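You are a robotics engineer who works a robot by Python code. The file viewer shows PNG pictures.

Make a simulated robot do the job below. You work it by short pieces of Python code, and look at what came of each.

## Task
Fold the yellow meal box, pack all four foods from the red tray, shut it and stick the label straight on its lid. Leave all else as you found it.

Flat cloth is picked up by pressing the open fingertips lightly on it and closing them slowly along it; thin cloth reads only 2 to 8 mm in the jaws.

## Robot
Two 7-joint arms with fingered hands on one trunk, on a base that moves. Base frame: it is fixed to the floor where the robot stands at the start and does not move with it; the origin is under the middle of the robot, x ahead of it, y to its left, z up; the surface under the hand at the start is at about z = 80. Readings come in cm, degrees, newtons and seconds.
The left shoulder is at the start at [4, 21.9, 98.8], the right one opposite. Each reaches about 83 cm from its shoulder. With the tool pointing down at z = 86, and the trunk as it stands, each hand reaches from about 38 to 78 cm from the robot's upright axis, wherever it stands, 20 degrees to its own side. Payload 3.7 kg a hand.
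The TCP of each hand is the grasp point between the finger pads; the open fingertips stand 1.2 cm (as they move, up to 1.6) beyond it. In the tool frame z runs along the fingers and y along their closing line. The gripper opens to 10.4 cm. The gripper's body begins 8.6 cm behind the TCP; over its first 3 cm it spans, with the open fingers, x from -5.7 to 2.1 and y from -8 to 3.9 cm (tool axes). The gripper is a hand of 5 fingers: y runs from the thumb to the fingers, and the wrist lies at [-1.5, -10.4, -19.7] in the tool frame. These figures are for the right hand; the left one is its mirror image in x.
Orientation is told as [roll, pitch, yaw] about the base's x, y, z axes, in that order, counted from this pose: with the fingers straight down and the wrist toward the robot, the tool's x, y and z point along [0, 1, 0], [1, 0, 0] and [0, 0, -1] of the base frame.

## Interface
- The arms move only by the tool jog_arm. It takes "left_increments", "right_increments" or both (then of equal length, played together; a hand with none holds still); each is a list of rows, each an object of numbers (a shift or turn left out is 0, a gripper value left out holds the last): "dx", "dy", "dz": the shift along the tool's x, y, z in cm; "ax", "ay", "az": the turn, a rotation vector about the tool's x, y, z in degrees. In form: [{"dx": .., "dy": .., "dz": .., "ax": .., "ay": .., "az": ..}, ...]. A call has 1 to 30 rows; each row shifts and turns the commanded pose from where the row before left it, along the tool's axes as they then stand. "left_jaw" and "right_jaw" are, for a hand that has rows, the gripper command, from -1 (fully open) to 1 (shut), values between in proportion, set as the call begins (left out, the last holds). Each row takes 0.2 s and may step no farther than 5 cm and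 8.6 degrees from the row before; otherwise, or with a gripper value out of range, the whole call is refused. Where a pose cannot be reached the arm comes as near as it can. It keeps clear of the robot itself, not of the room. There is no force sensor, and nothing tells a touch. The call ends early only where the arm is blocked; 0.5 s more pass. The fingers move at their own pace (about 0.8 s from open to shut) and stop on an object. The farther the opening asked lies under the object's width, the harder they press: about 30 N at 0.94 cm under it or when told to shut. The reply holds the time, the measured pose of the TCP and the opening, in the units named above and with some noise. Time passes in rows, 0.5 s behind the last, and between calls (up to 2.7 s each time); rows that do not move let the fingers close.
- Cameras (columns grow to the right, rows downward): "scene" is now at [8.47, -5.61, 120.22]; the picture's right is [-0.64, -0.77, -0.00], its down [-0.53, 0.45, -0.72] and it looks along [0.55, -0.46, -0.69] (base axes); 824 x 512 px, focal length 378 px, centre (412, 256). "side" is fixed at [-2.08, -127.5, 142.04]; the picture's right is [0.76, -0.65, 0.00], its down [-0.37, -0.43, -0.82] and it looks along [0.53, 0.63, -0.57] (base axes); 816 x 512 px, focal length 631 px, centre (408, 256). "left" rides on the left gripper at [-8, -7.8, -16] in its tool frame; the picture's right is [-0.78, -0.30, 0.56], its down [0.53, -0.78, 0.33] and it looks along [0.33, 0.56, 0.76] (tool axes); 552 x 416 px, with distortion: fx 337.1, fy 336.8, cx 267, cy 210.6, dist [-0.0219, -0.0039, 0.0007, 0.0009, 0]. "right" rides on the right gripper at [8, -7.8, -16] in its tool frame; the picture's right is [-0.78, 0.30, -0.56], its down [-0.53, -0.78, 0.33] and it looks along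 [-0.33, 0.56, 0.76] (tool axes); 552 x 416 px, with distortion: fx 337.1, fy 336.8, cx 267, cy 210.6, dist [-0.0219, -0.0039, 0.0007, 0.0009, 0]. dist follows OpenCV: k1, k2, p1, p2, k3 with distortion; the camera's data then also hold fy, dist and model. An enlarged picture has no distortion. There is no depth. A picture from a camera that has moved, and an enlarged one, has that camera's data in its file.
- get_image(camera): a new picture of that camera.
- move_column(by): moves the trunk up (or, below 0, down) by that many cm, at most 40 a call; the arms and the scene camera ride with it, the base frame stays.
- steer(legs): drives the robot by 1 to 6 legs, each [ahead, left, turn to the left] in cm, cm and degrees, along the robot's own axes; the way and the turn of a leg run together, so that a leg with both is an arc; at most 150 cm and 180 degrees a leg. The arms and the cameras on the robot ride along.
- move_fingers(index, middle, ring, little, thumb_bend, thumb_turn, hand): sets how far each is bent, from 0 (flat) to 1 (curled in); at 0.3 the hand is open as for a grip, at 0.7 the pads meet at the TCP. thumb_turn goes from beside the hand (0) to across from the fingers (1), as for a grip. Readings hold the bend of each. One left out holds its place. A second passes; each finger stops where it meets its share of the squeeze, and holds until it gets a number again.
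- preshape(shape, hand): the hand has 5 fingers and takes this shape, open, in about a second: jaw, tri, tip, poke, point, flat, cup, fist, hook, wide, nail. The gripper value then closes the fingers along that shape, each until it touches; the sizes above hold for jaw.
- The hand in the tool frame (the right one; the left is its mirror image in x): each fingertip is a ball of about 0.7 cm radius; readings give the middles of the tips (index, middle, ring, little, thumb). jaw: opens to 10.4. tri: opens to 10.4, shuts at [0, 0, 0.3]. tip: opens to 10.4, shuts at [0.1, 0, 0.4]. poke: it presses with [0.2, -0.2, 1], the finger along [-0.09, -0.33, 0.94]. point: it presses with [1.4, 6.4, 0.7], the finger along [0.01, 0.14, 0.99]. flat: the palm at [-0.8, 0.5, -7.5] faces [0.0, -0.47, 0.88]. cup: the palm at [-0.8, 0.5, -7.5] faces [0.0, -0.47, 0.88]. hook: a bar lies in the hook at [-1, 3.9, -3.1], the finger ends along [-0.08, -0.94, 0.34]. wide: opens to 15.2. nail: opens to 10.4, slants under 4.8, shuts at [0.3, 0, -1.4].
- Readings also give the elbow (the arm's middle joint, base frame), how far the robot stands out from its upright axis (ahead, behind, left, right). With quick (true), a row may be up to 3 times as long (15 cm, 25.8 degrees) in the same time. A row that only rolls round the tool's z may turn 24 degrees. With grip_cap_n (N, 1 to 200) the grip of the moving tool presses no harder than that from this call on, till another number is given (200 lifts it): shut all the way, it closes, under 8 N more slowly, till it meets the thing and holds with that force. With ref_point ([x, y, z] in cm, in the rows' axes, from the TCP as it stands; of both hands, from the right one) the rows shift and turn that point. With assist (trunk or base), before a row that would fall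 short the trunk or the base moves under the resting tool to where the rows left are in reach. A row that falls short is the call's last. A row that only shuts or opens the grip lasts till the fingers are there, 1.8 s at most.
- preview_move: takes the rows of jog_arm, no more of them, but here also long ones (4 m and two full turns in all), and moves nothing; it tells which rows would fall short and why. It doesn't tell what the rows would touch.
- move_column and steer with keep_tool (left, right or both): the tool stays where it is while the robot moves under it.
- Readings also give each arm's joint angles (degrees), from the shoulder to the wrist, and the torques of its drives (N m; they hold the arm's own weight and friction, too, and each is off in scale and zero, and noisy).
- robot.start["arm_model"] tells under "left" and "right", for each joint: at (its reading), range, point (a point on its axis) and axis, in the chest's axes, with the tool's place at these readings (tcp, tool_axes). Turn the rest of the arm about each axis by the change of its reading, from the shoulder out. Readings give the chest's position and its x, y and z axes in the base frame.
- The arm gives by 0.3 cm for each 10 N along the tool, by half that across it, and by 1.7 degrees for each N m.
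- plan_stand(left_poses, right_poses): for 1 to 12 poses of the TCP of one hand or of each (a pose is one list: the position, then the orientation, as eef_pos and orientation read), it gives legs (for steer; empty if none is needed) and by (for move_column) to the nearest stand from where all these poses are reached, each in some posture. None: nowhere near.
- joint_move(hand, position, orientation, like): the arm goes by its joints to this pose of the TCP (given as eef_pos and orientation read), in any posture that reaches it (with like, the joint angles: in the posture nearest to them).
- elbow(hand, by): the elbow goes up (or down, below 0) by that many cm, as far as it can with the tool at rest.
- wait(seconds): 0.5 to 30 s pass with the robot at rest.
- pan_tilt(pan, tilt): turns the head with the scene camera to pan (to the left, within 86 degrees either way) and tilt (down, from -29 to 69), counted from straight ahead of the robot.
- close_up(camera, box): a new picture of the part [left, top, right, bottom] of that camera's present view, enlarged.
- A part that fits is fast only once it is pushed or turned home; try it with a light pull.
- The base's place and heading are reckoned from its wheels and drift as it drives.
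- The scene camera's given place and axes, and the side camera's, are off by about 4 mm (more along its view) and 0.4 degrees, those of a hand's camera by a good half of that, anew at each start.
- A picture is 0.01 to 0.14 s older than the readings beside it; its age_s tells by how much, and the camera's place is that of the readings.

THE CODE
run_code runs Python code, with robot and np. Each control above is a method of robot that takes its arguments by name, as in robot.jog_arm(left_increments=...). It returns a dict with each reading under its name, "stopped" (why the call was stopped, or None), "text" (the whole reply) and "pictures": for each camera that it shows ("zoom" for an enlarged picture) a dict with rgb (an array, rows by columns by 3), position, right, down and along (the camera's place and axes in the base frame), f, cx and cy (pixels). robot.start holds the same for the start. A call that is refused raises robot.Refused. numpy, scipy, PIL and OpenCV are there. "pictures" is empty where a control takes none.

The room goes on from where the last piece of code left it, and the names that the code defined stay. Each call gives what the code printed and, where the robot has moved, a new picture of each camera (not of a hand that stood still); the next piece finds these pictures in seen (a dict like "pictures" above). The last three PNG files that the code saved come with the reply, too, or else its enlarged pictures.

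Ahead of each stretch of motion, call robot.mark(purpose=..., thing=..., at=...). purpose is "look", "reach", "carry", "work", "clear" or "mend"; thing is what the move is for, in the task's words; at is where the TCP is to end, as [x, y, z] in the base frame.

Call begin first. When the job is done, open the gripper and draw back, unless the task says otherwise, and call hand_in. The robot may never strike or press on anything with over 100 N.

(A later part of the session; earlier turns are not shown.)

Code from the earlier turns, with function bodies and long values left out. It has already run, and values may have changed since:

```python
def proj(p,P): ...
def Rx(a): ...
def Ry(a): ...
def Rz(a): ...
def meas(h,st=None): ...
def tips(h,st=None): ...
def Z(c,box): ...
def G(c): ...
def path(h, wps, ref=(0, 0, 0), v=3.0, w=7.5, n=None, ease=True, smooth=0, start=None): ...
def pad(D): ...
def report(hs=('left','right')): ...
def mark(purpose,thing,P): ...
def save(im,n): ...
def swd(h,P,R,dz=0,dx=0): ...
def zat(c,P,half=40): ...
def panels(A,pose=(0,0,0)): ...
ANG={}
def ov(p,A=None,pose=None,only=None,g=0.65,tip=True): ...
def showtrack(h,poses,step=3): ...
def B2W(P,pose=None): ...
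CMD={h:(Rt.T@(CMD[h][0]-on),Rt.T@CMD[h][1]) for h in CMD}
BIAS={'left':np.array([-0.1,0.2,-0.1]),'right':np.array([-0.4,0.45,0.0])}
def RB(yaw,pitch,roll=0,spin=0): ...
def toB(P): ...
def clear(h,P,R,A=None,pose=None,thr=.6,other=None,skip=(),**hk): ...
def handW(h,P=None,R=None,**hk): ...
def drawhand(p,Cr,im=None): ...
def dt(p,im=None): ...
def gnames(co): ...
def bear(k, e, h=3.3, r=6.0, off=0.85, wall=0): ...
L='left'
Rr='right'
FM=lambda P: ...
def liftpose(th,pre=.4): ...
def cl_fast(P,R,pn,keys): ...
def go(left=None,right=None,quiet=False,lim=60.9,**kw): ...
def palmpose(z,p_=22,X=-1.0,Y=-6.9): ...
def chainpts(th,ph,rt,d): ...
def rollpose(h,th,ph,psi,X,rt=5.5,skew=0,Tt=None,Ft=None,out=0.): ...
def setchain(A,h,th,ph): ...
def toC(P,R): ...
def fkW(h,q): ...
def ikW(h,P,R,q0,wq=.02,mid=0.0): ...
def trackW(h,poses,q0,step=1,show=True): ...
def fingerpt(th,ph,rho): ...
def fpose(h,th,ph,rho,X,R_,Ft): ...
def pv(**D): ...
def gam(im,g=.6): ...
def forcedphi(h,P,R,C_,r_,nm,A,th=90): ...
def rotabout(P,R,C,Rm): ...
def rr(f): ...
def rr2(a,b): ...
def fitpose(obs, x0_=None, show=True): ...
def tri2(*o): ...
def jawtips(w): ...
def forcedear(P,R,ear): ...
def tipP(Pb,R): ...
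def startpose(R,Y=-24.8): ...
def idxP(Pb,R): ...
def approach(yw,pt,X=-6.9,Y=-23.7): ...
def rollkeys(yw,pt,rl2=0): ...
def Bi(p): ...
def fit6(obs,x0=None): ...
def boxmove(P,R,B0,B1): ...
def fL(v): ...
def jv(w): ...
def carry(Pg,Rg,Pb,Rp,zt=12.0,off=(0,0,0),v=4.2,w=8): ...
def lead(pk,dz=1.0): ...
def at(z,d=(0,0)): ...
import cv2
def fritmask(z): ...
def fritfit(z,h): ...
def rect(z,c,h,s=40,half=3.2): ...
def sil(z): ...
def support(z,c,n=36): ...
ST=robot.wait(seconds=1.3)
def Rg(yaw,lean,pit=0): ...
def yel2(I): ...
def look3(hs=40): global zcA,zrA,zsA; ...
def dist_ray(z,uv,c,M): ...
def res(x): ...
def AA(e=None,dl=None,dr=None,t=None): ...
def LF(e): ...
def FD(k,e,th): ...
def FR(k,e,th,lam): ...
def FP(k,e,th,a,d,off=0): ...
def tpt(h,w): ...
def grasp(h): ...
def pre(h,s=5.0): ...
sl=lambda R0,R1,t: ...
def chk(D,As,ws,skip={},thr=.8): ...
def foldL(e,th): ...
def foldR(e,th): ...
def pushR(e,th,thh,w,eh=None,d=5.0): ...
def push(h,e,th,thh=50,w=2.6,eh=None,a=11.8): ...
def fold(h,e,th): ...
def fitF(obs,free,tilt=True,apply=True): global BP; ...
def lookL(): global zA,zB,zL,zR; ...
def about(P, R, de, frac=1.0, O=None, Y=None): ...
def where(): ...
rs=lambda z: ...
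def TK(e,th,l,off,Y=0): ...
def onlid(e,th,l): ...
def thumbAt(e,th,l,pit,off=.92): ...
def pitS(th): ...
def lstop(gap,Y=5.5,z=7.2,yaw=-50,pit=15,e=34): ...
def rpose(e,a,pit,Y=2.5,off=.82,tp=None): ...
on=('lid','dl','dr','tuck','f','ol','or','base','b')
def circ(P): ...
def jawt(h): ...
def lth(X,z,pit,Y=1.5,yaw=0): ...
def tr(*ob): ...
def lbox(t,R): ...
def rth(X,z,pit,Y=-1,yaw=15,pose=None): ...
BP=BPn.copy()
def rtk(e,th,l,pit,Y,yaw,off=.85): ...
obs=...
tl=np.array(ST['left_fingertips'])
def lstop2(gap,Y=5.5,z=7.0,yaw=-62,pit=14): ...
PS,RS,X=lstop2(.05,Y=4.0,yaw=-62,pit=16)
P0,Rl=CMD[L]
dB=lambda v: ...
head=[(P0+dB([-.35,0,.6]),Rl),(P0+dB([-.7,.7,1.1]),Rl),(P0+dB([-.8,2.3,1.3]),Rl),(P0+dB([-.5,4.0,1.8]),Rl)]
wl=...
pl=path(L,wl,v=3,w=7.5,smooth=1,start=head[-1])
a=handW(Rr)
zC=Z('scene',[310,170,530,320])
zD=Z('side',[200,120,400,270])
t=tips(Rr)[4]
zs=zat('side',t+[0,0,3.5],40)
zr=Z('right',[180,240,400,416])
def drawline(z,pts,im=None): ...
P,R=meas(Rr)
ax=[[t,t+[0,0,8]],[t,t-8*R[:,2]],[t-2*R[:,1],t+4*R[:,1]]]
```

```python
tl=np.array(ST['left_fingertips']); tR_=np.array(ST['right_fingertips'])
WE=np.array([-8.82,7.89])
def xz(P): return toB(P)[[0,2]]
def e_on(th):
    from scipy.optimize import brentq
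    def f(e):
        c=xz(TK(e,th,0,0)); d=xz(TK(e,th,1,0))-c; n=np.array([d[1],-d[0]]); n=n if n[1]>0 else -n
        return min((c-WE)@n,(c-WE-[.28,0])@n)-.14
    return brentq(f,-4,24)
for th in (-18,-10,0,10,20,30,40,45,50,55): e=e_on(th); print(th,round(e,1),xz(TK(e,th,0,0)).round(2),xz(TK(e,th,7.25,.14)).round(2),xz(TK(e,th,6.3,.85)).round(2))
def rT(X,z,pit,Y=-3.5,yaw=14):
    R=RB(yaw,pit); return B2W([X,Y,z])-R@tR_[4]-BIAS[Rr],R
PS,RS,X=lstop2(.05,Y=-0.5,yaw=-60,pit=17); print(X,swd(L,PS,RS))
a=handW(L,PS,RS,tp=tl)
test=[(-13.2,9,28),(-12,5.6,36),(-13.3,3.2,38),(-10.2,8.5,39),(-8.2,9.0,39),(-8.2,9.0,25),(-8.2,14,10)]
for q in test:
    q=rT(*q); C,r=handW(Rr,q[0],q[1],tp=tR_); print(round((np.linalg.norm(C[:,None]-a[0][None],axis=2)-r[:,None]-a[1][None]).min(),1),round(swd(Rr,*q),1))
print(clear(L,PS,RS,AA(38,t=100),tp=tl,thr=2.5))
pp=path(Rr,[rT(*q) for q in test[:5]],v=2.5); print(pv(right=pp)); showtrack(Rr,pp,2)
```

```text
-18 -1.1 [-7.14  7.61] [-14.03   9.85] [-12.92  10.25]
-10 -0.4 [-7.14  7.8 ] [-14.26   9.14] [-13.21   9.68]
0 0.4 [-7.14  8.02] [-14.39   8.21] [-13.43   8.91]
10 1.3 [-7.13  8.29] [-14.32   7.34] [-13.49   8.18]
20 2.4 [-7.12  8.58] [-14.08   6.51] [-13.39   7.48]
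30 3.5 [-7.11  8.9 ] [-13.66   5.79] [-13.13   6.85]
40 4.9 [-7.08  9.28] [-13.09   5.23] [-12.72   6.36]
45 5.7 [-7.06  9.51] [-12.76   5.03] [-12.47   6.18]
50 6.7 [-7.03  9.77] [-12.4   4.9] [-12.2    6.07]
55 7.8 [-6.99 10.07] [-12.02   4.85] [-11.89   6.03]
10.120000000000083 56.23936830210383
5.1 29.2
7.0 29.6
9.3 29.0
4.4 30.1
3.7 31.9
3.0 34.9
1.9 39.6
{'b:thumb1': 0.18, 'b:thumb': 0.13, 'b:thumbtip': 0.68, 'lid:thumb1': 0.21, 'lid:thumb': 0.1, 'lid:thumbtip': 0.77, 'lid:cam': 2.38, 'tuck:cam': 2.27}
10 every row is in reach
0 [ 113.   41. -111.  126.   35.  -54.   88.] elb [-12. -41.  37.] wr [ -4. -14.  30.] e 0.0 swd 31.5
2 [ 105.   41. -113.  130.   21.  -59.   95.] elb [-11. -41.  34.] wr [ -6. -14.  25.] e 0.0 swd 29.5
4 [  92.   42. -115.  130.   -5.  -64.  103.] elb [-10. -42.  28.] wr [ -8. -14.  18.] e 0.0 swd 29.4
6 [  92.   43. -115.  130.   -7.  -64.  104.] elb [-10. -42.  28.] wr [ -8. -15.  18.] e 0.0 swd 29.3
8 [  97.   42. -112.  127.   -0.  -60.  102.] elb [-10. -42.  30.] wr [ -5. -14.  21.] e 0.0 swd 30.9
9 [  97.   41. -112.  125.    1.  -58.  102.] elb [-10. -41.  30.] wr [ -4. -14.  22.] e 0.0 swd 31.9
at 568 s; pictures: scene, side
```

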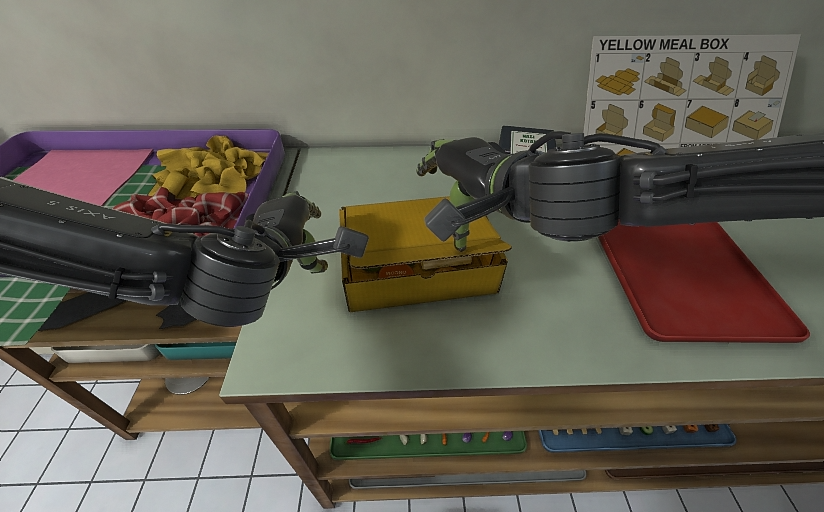

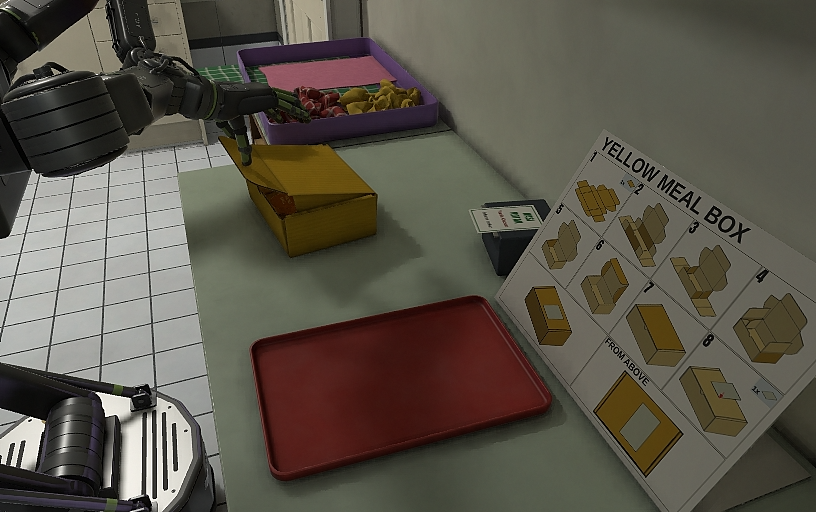

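```python
PS,RS,X=lstop2(.08,Y=0.5,yaw=-60,pit=18)
Rl=CMD[L][1]
wl=[(B2W([3,15.5,14]),sl(Rl,RS,.27)),(B2W([10,8.5,14]),sl(Rl,RS,.68)),(PS+dB([1.5,1.0,3.5]),RS),(PS+dB([1.0,0,.3])-BIAS[L],RS)]
pl=path(L,wl,v=3,w=7.5,smooth=1); pl+=[(PS+dB([.4,0,0])-BIAS[L],RS),(PS+dB([.05,0,0])-BIAS[L],RS)]
n=len(pl)
t0=xz(tips(Rr)[4]); print(t0)
w=[rT(*xz(TK(8,-18,5.9,.85)),26,Y=-3.7,yaw=17),rT(*xz(TK(3,-18,6.0,.85)),27,Y=-3.7,yaw=16),rT(-12.75,10.2,28,Y=-3.7,yaw=15),rT(-13.0,8.85,29,Y=-3.7,yaw=14)]
pr=path(Rr,w,n=8); pr=[CMD[Rr]]*(n-6)+pr
D=pad({L:pl,Rr:pr})
for i in range(len(D[L])):
    a=handW(L,*D[L][i],tp=tl); C,r=handW(Rr,*D[Rr][i],tp=tR_)
    print(i,clear(L,D[L][i][0]+BIAS[L],D[L][i][1],ANG,tp=tl,thr=.8),round((np.linalg.norm(C[:,None]-a[0][None],axis=2)-r[:,None]-a[1][None]).min(),1),end='; ')
s_=pv(left=pl,right=pr); print(s_); assert 'every row' in s_
mark('work','tuck of the lid',pr[-1][0])
go(left=pl,right=pr)
zD=Z('side',[215,130,405,270]); zR=G('right'); zL=G('left'); A_=AA(.4,t=0)
save(ov(zD,A_,only=on),'b.png'); save(np.hstack([ov(zL,A_,only=on),ov(zR,A_,only=on)]),'a.png')
```

```text
[-11.05  15.45]
0 {} 5.5; 1 {} 7.2; 2 {} 9.2; 3 {} 10.7; 4 {} 10.8; 5 {} 10.1; 6 {} 9.4; 7 {} 8.2; 8 {} 6.9; 9 {} 6.1; 10 {} 5.0; 11 {} 4.2; 12 {'b:thumb1': 0.51, 'b:thumb': 0.51, 'lid:thumb1': 0.49, 'lid:thumb': 0.47} 4.5; 13 {'b:thumb1': 0.23, 'b:thumb': 0.21, 'b:thumbtip': 0.77, 'lid:thumb1': 0.23, 'lid:thumb': 0.13, 'lid:thumbtip': 0.79} 5.0; 14 {'b:thumb1': 0.23, 'b:thumb': 0.21, 'b:thumbtip': 0.77, 'lid:thumb1': 0.23, 'lid:thumb': 0.13, 'lid:thumbtip': 0.79} 5.6; 15 {'b:thumb1': 0.23, 'b:thumb': 0.21, 'b:thumbtip': 0.77, 'lid:thumb1': 0.23, 'lid:thumb': 0.13, 'lid:thumbtip': 0.79} 6.0; 16 every row is in reach
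left tcp [29.83 -2.37  8.12] err [-0.05  0.18 -0.12] [0.3 0.1 0.1] w 6.74 q [90.8, 16.8, -100.4, 56.4, 116.3, -29.2, -24.7] elb [-2. 29. 28.]
    tips [[32.66, -7.1, 9.46], [34.08, -6.11, 9.51], [30.36, 1.14, 14.17], [31.14, 2.0, 14.66], [28.0, -0.63, 6.95]] tq [17.52, 0.27, 6.08, -0.04, 0.28, 0.97, 0.17]
right tcp [10.26 -5.85 12.11] err [-0.04 -0.    0.34] [ 0.2 -0.   0. ] w 9.77 q [103.2, 41.6, -112.5, 131.2, 16.8, -60.7, 96.6] elb [-11. -42.  33.]
    tips [[14.91, -3.38, 14.68], [15.57, -4.91, 14.59], [16.16, -6.57, 15.02], [15.53, -8.4, 16.51], [5.17, -7.76, 9.21]] tq [16.06, -1.26, 4.13, 0.42, -0.91, -0.06, -0.06]
at 576 s; pictures: scene, right, left, side, b.png, a.png
```

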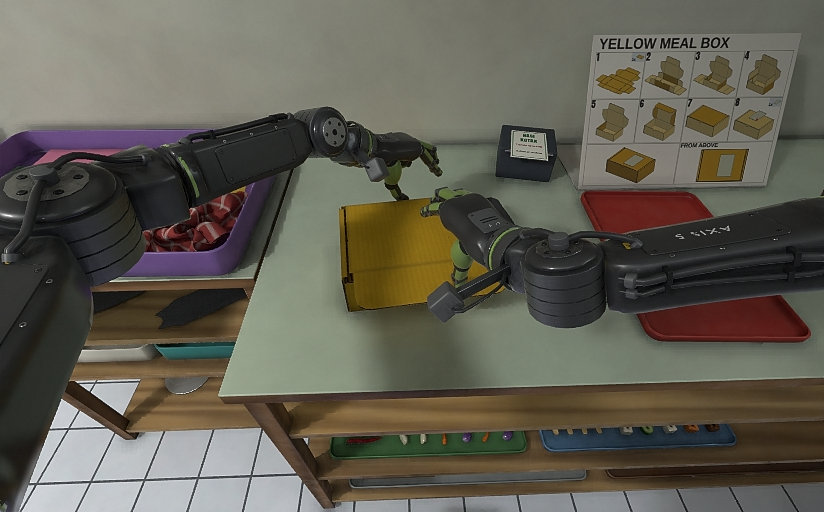

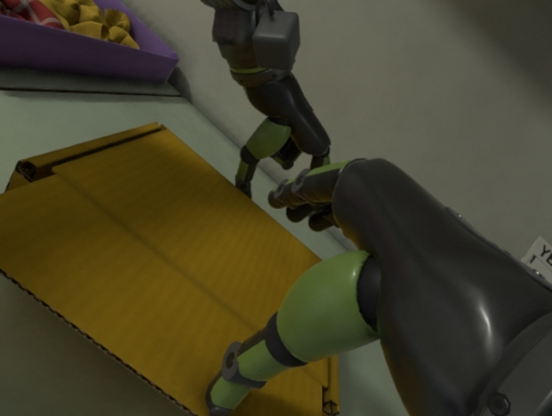

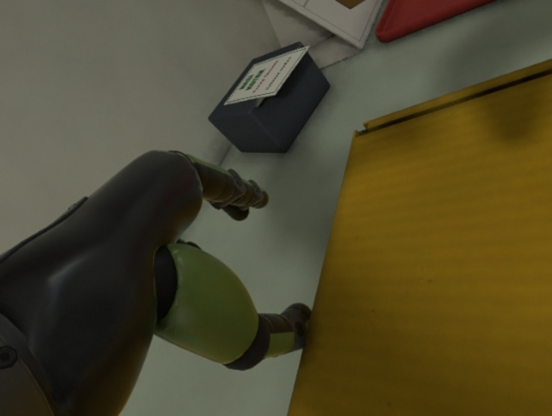

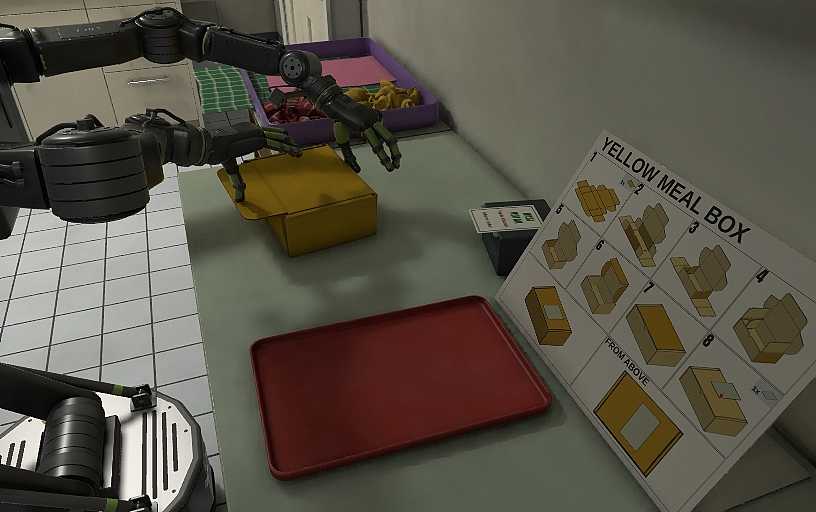

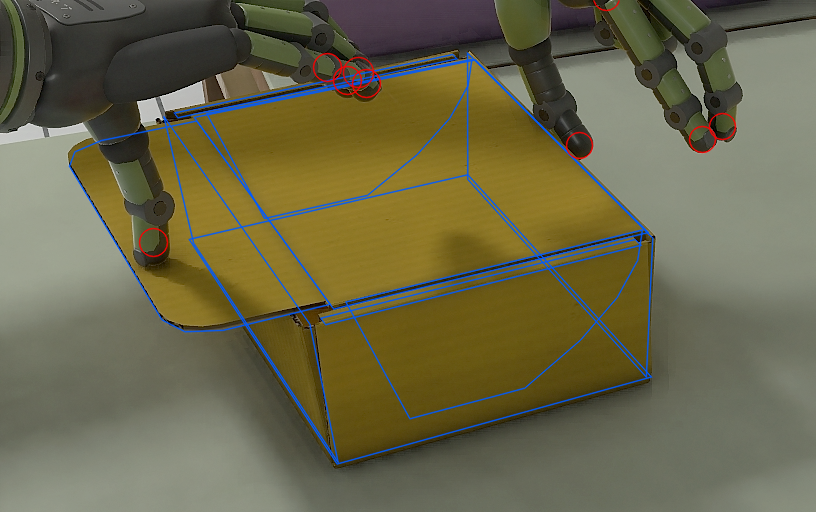

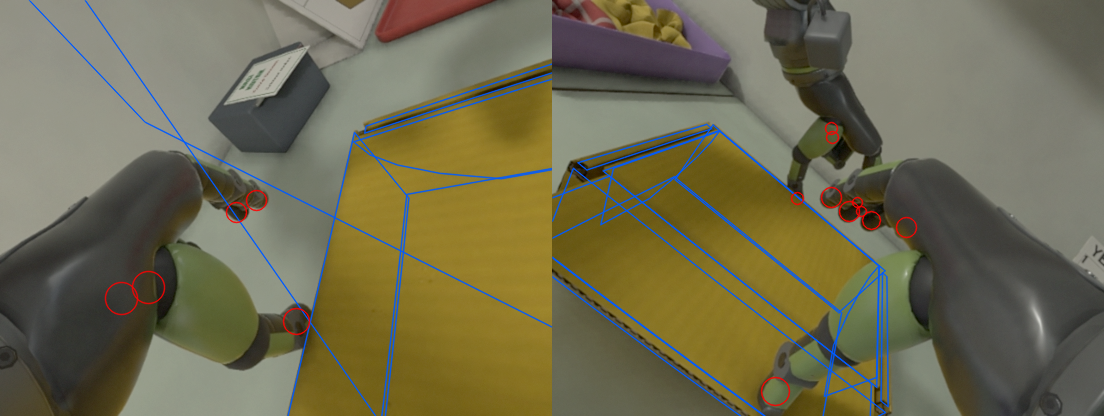

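```python
w=[rT(-13.15,8.1,30.5,Y=-3.7),rT(-13.15,7.4,32,Y=-3.7),rT(-12.95,6.75,34,Y=-3.7),rT(-12.6,6.25,35.5,Y=-3.7),rT(-12.35,6.05,36.5,Y=-3.7)]
mark('work','tuck of the lid',w[-1][0])
go(right=w); report([L])
zD=Z('side',[215,150,405,270]); zR=G('right'); zL=G('left'); A_=AA(5.7,t=45); zC=Z('scene',[310,170,530,330])
save(ov(zD,A_,only=on),'b.png'); save(np.hstack([ov(zL,A_,only=('lid','b','or')),ov(zR,A_,only=on)]),'a.png'); save(ov(zC,A_,only=on),'c.png')
```

```text
right tcp [10.19 -5.95  9.93] err [-0.36 -0.03  0.32] [0.  0.8 0.1] w 9.92 q [94.9, 42.4, -114.1, 131.6, -0.7, -63.6, 102.1] elb [-11. -42.  30.]
    tips [[14.53, -3.61, 13.09], [15.27, -5.13, 13.01], [15.75, -6.82, 13.43], [14.97, -8.71, 14.75], [5.22, -7.87, 6.43]] tq [13.99, -0.51, 2.59, -0.27, -0.38, -0.26, -0.24]
left tcp [29.81 -2.39  8.11] err [-0.07  0.16 -0.13] [0.3 0.1 0.1] w 6.74 q [90.2, 16.6, -100.2, 55.8, 116.4, -29.1, -25.3] elb [-2. 29. 28.]
    tips [[32.63, -7.12, 9.45], [34.06, -6.13, 9.5], [30.33, 1.12, 14.16], [31.11, 1.98, 14.65], [27.98, -0.65, 6.94]] tq [17.15, -0.38, 6.1, -0.41, 0.26, 0.91, 0.12]
at 579 s; pictures: scene, right, side, b.png, a.png, c.png
```

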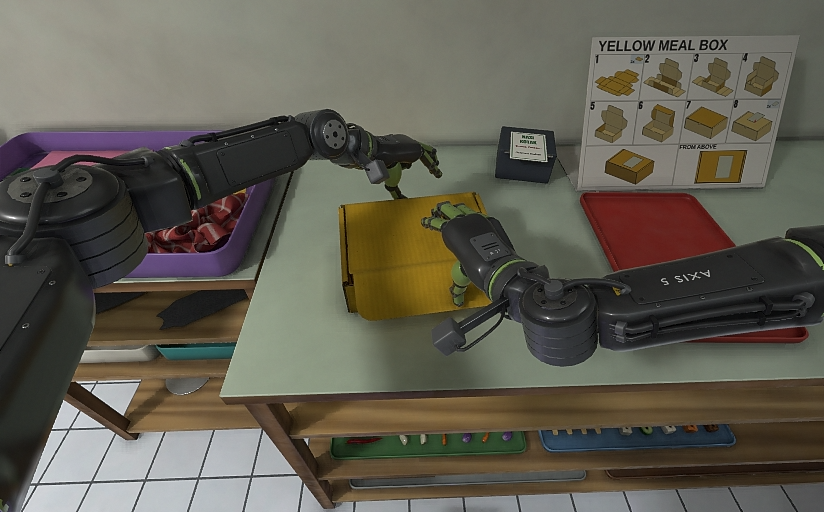

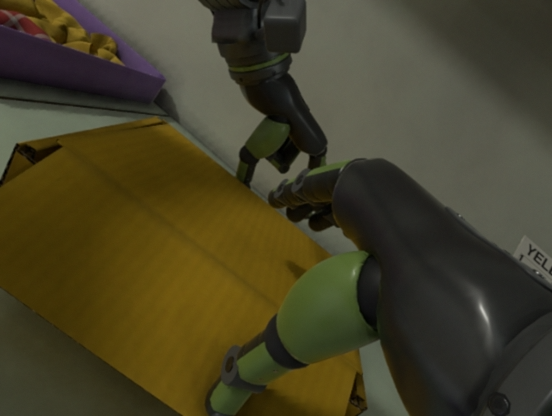

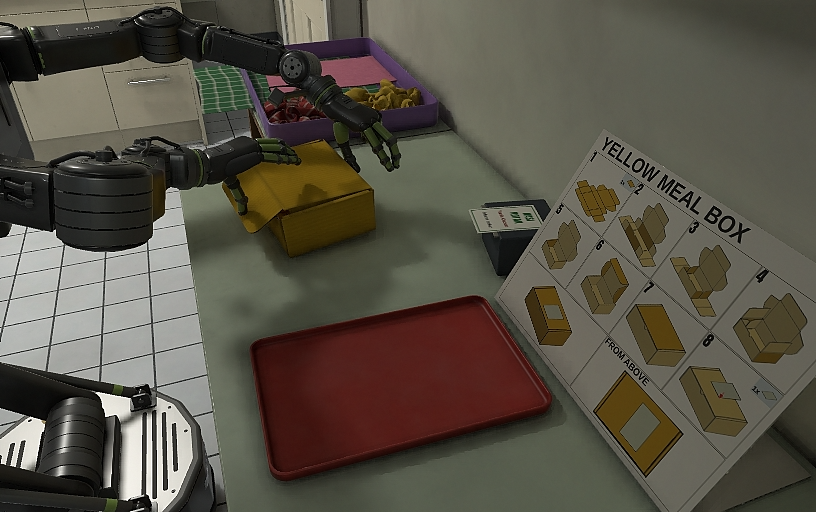

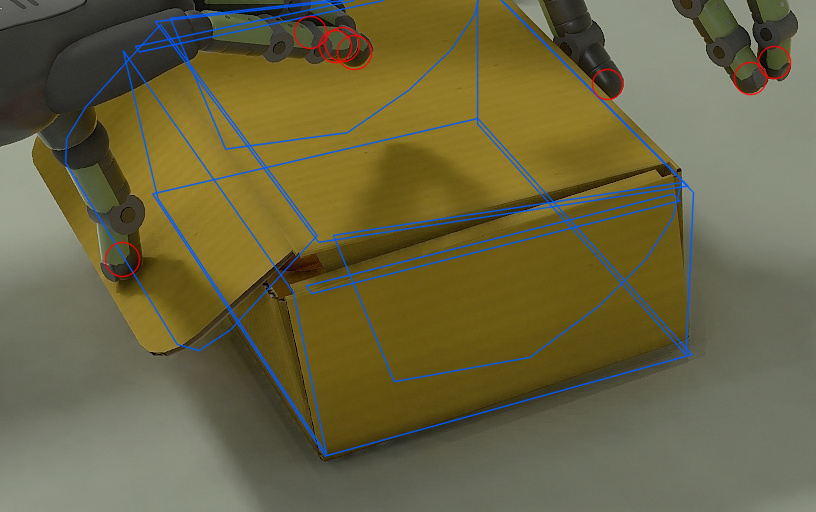

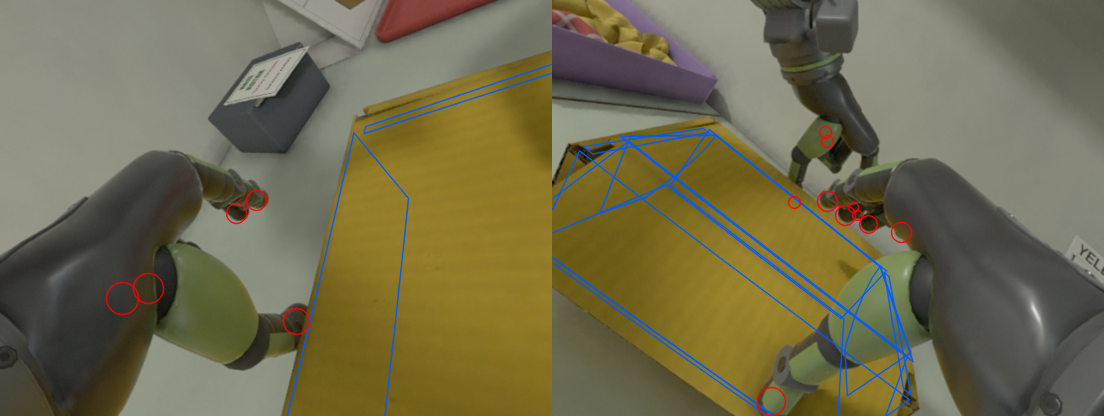

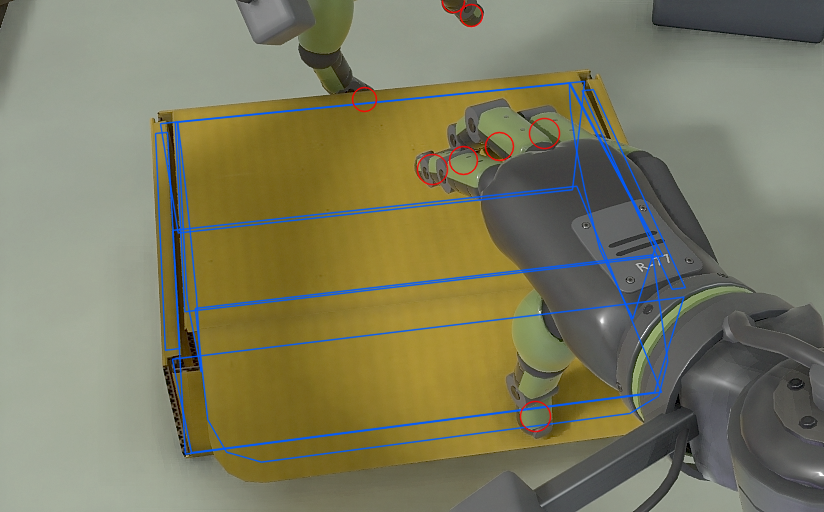

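```python
ANG['tuck']=30; ANG['lid']=91
obs=[(zD,(321,459),'box',(-8.33,-12.45,0)),(zD,(688,341),'box',(8.33,-12.45,0)),(zD,(682,176),'sr',2),(zD,(297,253),'lid',1),(zD,(80,250),'tuck',(3,4)),(zD,(45,185),'tuck',(3,4)),(zD,(125,326),'tuck',(3,4)),(zD,(286,299),'sr',3),
(zC,(188,457),'box',(-8.3,12.35,0)),(zC,(300,478),'tuck',(3,4)),(zC,(580,443),'tuck',(3,4)),(zC,(190,332),'lid',2),(zC,(153,119),'sl',2),(zC,(598,73),'sr',2),(zR,(100,362),'tuck',(3,4))]
BPsave=BP.copy()
x=fitF(obs,['lid','tuck'],tilt=True,apply=False)
tn=np.array([x[0],x[1],x[3]]); Rn=Rz(x[2])@Rx(x[4])@Ry(x[5])
A_=dict(ANG); A_['lid'],A_['tuck']=x[6],x[7]
PP={k:tn+v@Rn.T for k,v in panels(A_,(0,0,0)).items()}
print('tip',toB(PP['tuck'][3]).round(2),toB(PP['tuck'][4]).round(2),'crease',toB(PP['tuck'][0]).round(2),'hinge',toB(PP['lid'][0]).round(2),toB(PP['lid'][3]).round(2),'thumb',toB(tips(Rr)[4]).round(2),toB(tips(L)[4]).round(2),ST['right_bend'])
zs=zat('side',tips(Rr)[4]+[1,0,1],36); save(dt(zs,im=gam(zs['rgb'],.5)),'a.png')
```

```text
pose [17.61 -2.58  7.49  0.68  0.15 -3.43] {'lid': 91.3, 'tuck': 28.6} res [0.19 0.12 0.42 0.32 0.07 0.06 0.08 0.21 0.17 0.01 0.1  0.04 0.2  0.11
 0.09]
tip [-14.13  -8.72   5.39] [-14.17   8.48   5.44] crease [ -7.78 -10.89   8.88] hinge [  8.1  -11.33   8.94] [ 8.05 11.17  9.  ] thumb [-13.21  -3.73   6.43] [10.28  0.51  6.94] [0.31, 0.3, 0.3, 0.31, 0.14, 0.97]
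at 579 s; pictures: a.png
```

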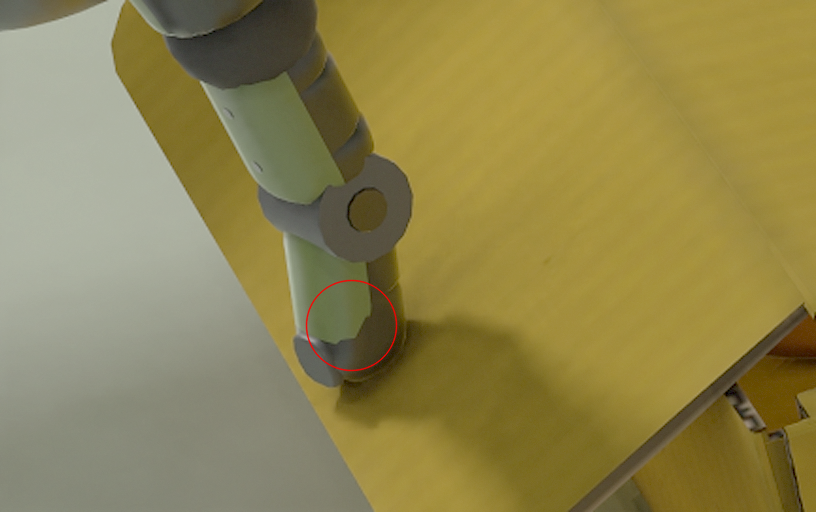

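```python
BIAS[L]=np.array([-.06,.17,-.12]); tl=np.array(ST['left_fingertips']); RS=CMD[L][1]
def lT(X,z,Y=0.5): return B2W([X,Y,z])-RS@tl[4]-BIAS[L],RS
w=[lT(10.35,8.0),lT(10.0,9.6),lT(8.9,10.2),lT(8.3,9.9),lT(8.45,9.3),lT(8.7,8.7),lT(8.7,8.1)]
a=handW(Rr)
for q in w[3:]:
    C,r=handW(L,*q,tp=tl); print(round((np.linalg.norm(C[:,None]-a[0][None],axis=2)-r[:,None]-a[1][None]).min(),1),end=' ')
mark('work','yellow meal box',w[-1][0])
go(left=w); report([Rr])
print(toB(tips(L)[4]).round(2),toB(tips(Rr)[4]).round(2),ST['left_fingertips'][4],ST['right_fingertips'][4])
zD=Z('side',[215,150,405,270]); zR=G('right'); zL=G('left'); A_=AA(5,t=40); zC=Z('scene',[310,170,530,330])
save(ov(zD,A_,only=on),'b.png'); save(np.hstack([ov(zL,A_,only=('lid','b','or')),ov(zR,A_,only=on)]),'a.png'); save(ov(zC,A_,only=on),'c.png')
```

```text
8.6 8.2 7.9 7.5 left tcp [28.16 -2.44  9.91] err [-0.14  0.33  0.5 ] [0.2 0.2 0.2] w 6.43 q [95.2, 18.7, -104.6, 62.5, 115.8, -27.3, -18.7] elb [-3. 30. 30.]
    tips [[30.99, -7.16, 11.25], [32.41, -6.17, 11.29], [28.69, 1.08, 15.96], [29.46, 1.94, 16.45], [26.61, -0.98, 9.04]] tq [12.13, -1.67, 3.95, -0.24, 0.0, 0.31, 0.06]
right tcp [10.29 -5.87 10.12] err [-0.26  0.05  0.51] [-0.1  0.4  0. ] w 9.73 q [95.5, 42.5, -113.9, 131.5, -0.2, -63.4, 101.9] elb [-11. -42.  29.]
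    tips [[14.61, -3.53, 13.31], [15.35, -5.05, 13.23], [15.82, -6.74, 13.65], [15.03, -8.63, 14.98], [5.62, -7.75, 6.59]] tq [14.02, -1.25, 2.68, 0.61, -0.19, -0.01, -0.16]
[8.88 0.36 9.04] [-12.8   -3.67   6.59] [-0.34, -2.26, 0.19] [-0.06, -6.15, -0.11]
at 581 s; pictures: scene, left, side, b.png, a.png, c.png
```

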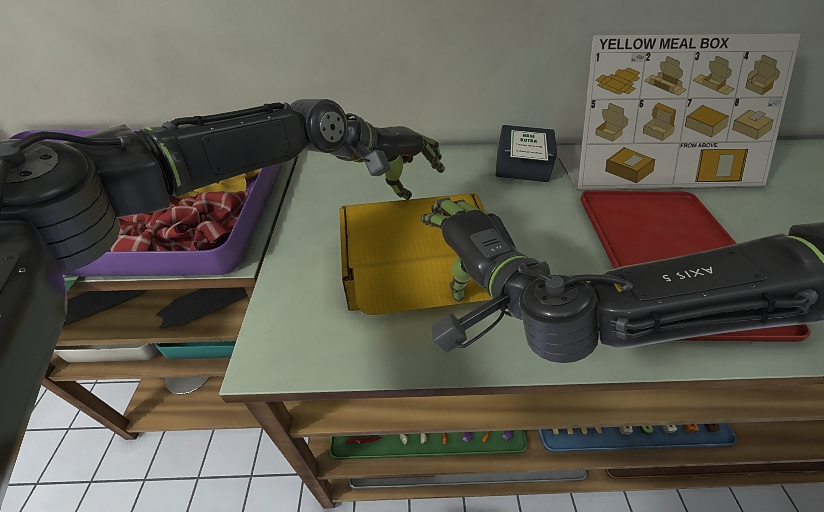

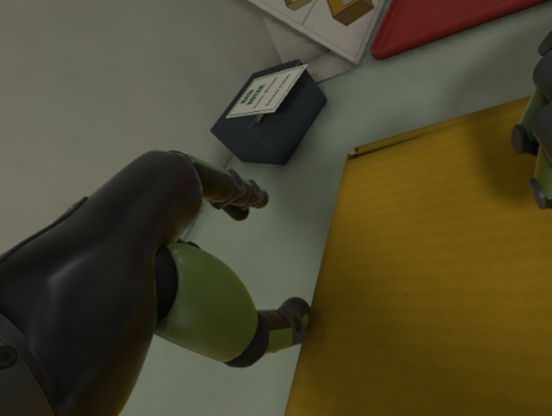

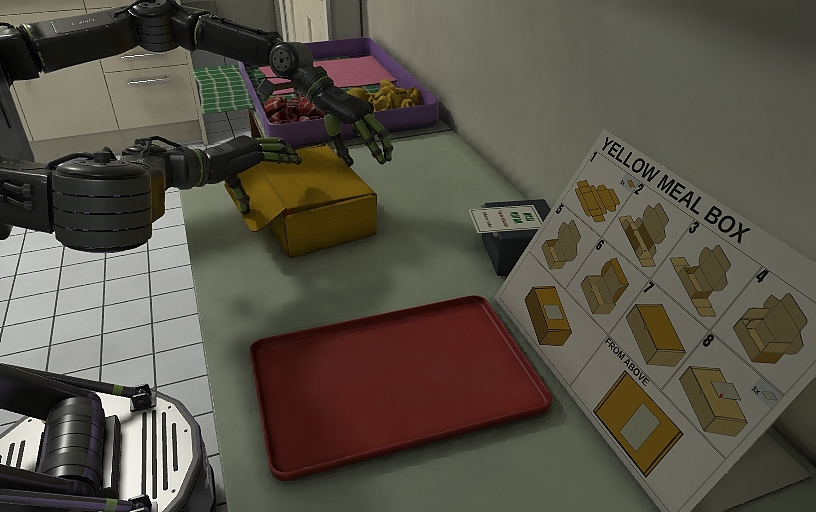

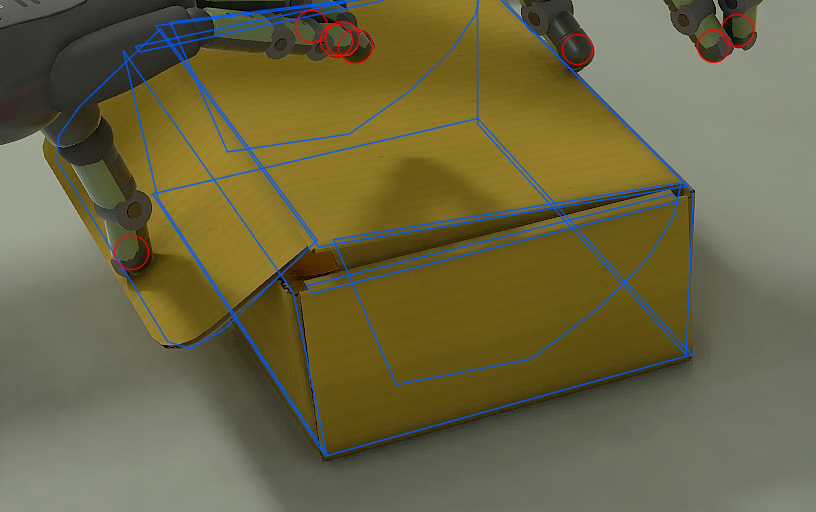

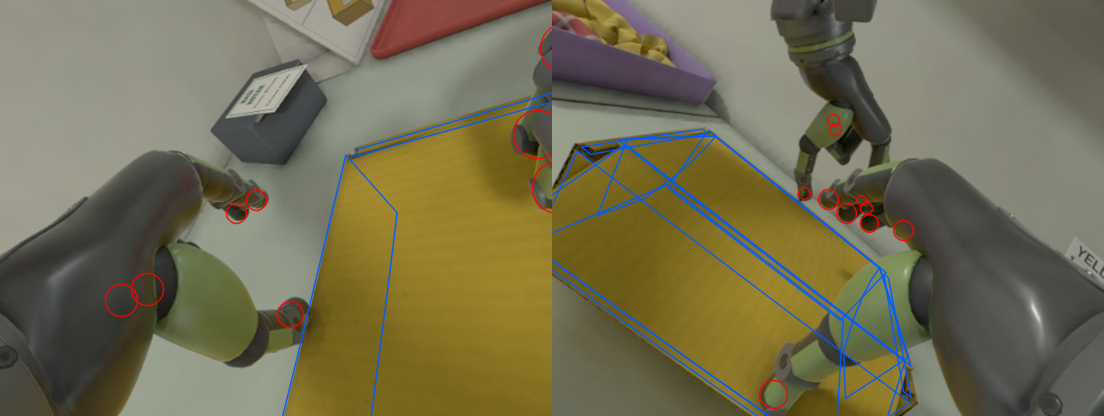

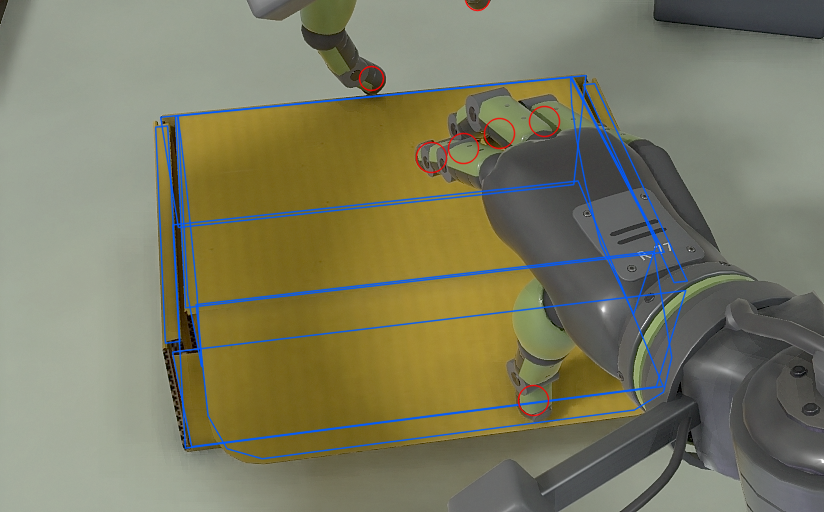

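```python
ANG['tuck']=36; ANG['lid']=90
obs=[(zD,(323,460),'box',(-8.33,-12.45,0)),(zD,(692,358),'box',(8.33,-12.45,0)),(zD,(694,191),'sr',2),(zD,(314,248),'lid',1),(zD,(83,235),'tuck',(3,4)),(zD,(55,187),'tuck',(3,4)),(zD,(135,316),'tuck',(3,4)),(zD,(299,295),'sr',3),
(zC,(186,451),'box',(-8.3,12.35,0)),(zC,(300,461),'tuck',(3,4)),(zC,(580,427),'tuck',(3,4)),(zC,(188,314),'lid',2),(zC,(155,123),'sl',2),(zC,(595,79),'sr',2),(zL,(347,156),'lid',0),(zL,(290,390),'lid',(0,3))]
x=fitF(obs,['lid','tuck'],tilt=False,apply=True)
e0=180-ANG['b']-ANG['lid']; th0=ANG['tuck']
print(e0,e_on(th0),xz(TK(e0,th0,7.25,.14)),xz(tips(Rr)[4]),xz(tips(L)[4]),xz(CMD[Rr][0]+BIAS[Rr]+CMD[Rr][1]@tR_[4]))
zs=zat('side',tips(Rr)[4]+[1,0,1],36); save(ov(zs,only=('tuck','f'),g=.5),'a.png')
zs2=zat('side',tips(L)[4]+[0,0,1],30); save(ov(zs2,only=('lid','b'),g=.5),'b.png')
zs3=Z('right',[150,320,290,416]); save(ov(zs3,only=('tuck',),g=.5),'c.png')
```

```text
pose [17.72 -2.54  7.31  0.   -0.   -0.  ] {'lid': 90.9, 'tuck': 28.6} res [0.23 0.17 0.41 0.36 0.14 0.12 0.01 0.12 0.2  0.07 0.18 0.09 0.22 0.16
 0.57 0.03]
3.5825072010602526 3.359385838651936 [-13.74   5.97] [-12.66   6.59] [9.01 9.04] [-12.22   6.05]
at 581 s; pictures: a.png, b.png, c.png
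```

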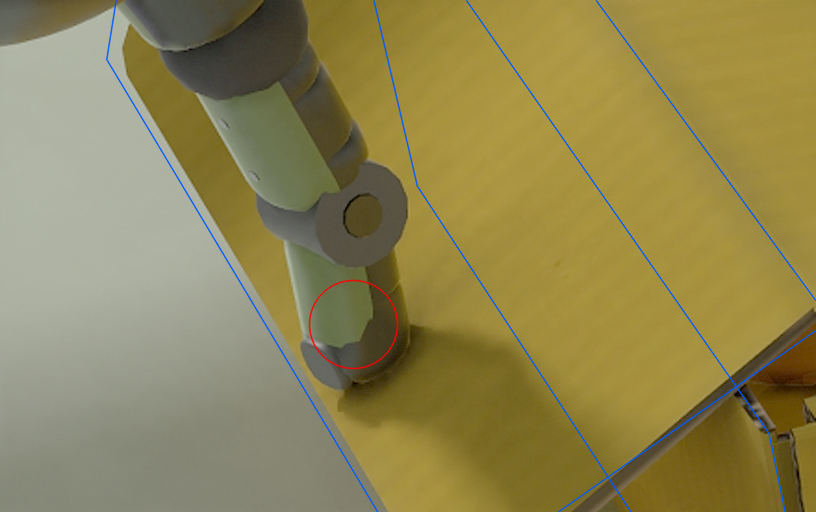

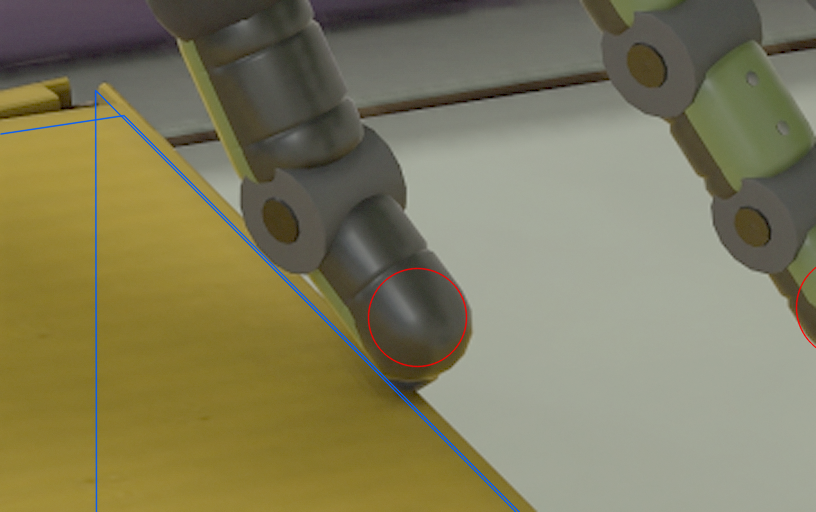

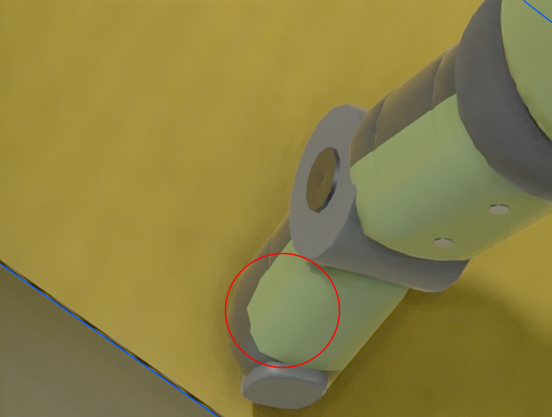

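```python
obs2=obs[:14]+[(zD,(215,331),'tuck',(0,1)),(zD,(260,291),'tuck',(0,1)),(zC,(205,420),'tuck',(6,7)),(zs,(575,508),'tuck',(0,1))]
x=fitF(obs2,['lid','tuck'],tilt=False,apply=True)
e0=180-ANG['b']-ANG['lid']; th0=ANG['tuck']
print(e0,e_on(th0),xz(TK(e0,th0,7.25,.14)),xz(tips(Rr)[4]),xz(tips(L)[4]),xz(CMD[Rr][0]+BIAS[Rr]+CMD[Rr][1]@tR_[4]))
zs=Z('side',[225,185,305,245]); save(ov(zs,only=('tuck','f','lid'),g=.5),'a.png'); save(ov(zC,only=on),'b.png')
```

```text
pose [17.73 -2.46  7.43  0.   -0.   -0.  ] {'lid': 91.1, 'tuck': 30.2} res [0.18 0.12 0.39 0.37 0.17 0.14 0.06 0.14 0.21 0.   0.14 0.15 0.13 0.27
 0.18 0.02 0.12 0.06]
3.3967946951318453 3.556201774484213 [-13.65   5.72] [-12.69   6.59] [9.   9.04] [-12.24   6.05]
at 581 s; pictures: a.png, b.png
```

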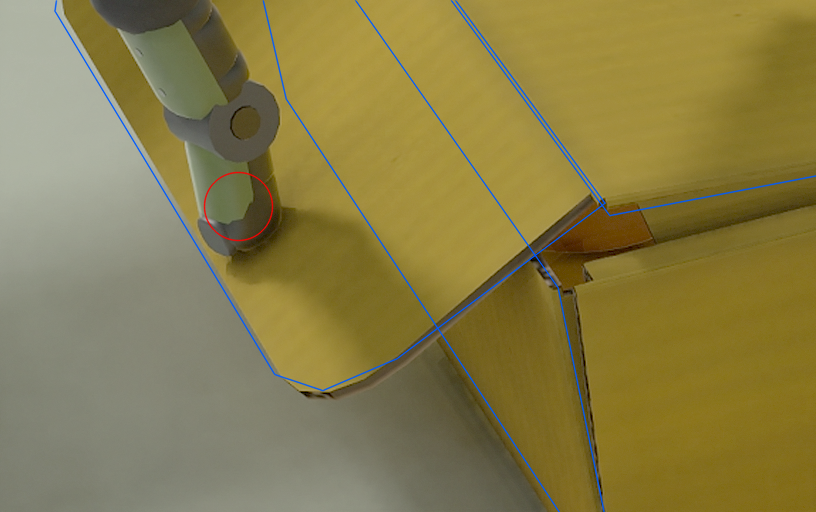

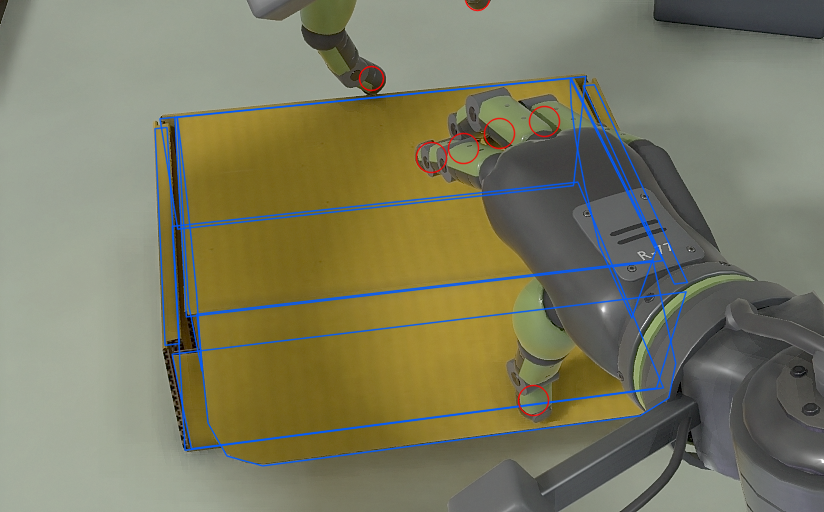

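```python
w=[rT(-12.55,5.7,37,Y=-3.7),rT(-12.95,5.35,37.5,Y=-3.7),rT(-13.1,4.9,38,Y=-3.7),rT(-13.0,4.35,38.5,Y=-3.7),rT(-12.8,3.8,39,Y=-3.7),rT(-12.7,3.55,39,Y=-3.7)]
ql=(CMD[L][0]+[0,0,-.25],CMD[L][1])
for q in w[-1:]: print(clear(Rr,q[0],q[1],AA(7,t=48),tp=tR_,thr=2.5))
mark('work','tuck of the lid',w[-1][0])
go(left=[ql],right=w)
print(xz(tips(L)[4]).round(2),xz(tips(Rr)[4]).round(2),ST['left_fingertips'][4],ST['right_fingertips'][4])
zD=Z('side',[215,150,405,270]); zs=Z('side',[220,185,310,250]); A_=AA(6,t=45); zC=Z('scene',[310,170,530,330])
save(ov(zD,A_,only=on),'b.png'); save(ov(zs,A_,only=('tuck','f','lid'),g=.5),'a.png'); save(ov(zC,A_,only=on),'c.png')
```

```text
{'lid:index': 0.99, 'lid:indextip': 0.57, 'lid:middle': 0.95, 'lid:middletip': 0.55, 'lid:ring': 1.37, 'lid:ringtip': 1.01, 'lid:little': 2.39, 'lid:littletip': 2.12, 'tuck:index': 1.6, 'tuck:indextip': 2.48, 'tuck:middle': 1.8, 'tuck:ring': 2.2, 'tuck:thumb1': 0.23, 'tuck:thumb': -0.05, 'tuck:thumbtip': 0.62}
left tcp [28.34 -2.66  9.56] err [0.05 0.11 0.4 ] [ 0.3 -0.   0.1] w 6.16 q [94.4, 18.7, -104.7, 62.4, 115.5, -26.5, -19.0] elb [-3. 29. 30.]
    tips [[31.17, -7.39, 10.9], [32.59, -6.4, 10.96], [28.85, 0.85, 15.61], [29.63, 1.71, 16.1], [26.92, -1.21, 8.7]] tq [12.7, -0.92, 4.03, -0.01, 0.02, 0.15, 0.1]
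right tcp [ 9.45 -6.1   7.37] err [-0.5  -0.09  0.06] [-0.   0.2  0.2] w 9.93 q [88.9, 42.7, -116.2, 131.2, -11.9, -65.7, 105.2] elb [-11. -42.  27.]
    tips [[13.62, -3.79, 10.78], [14.36, -5.31, 10.71], [14.82, -7.0, 11.13], [13.99, -8.92, 12.38], [4.47, -7.87, 3.38]] tq [16.94, -0.48, 4.62, -0.18, -1.26, -0.78, -0.16]
[9.27 8.7 ] [-13.85   3.38] [-0.25, -2.18, 0.2] [0.19, -6.62, -0.2]
at 582 s; pictures: scene, right, side, b.png, a.png, c.png
```

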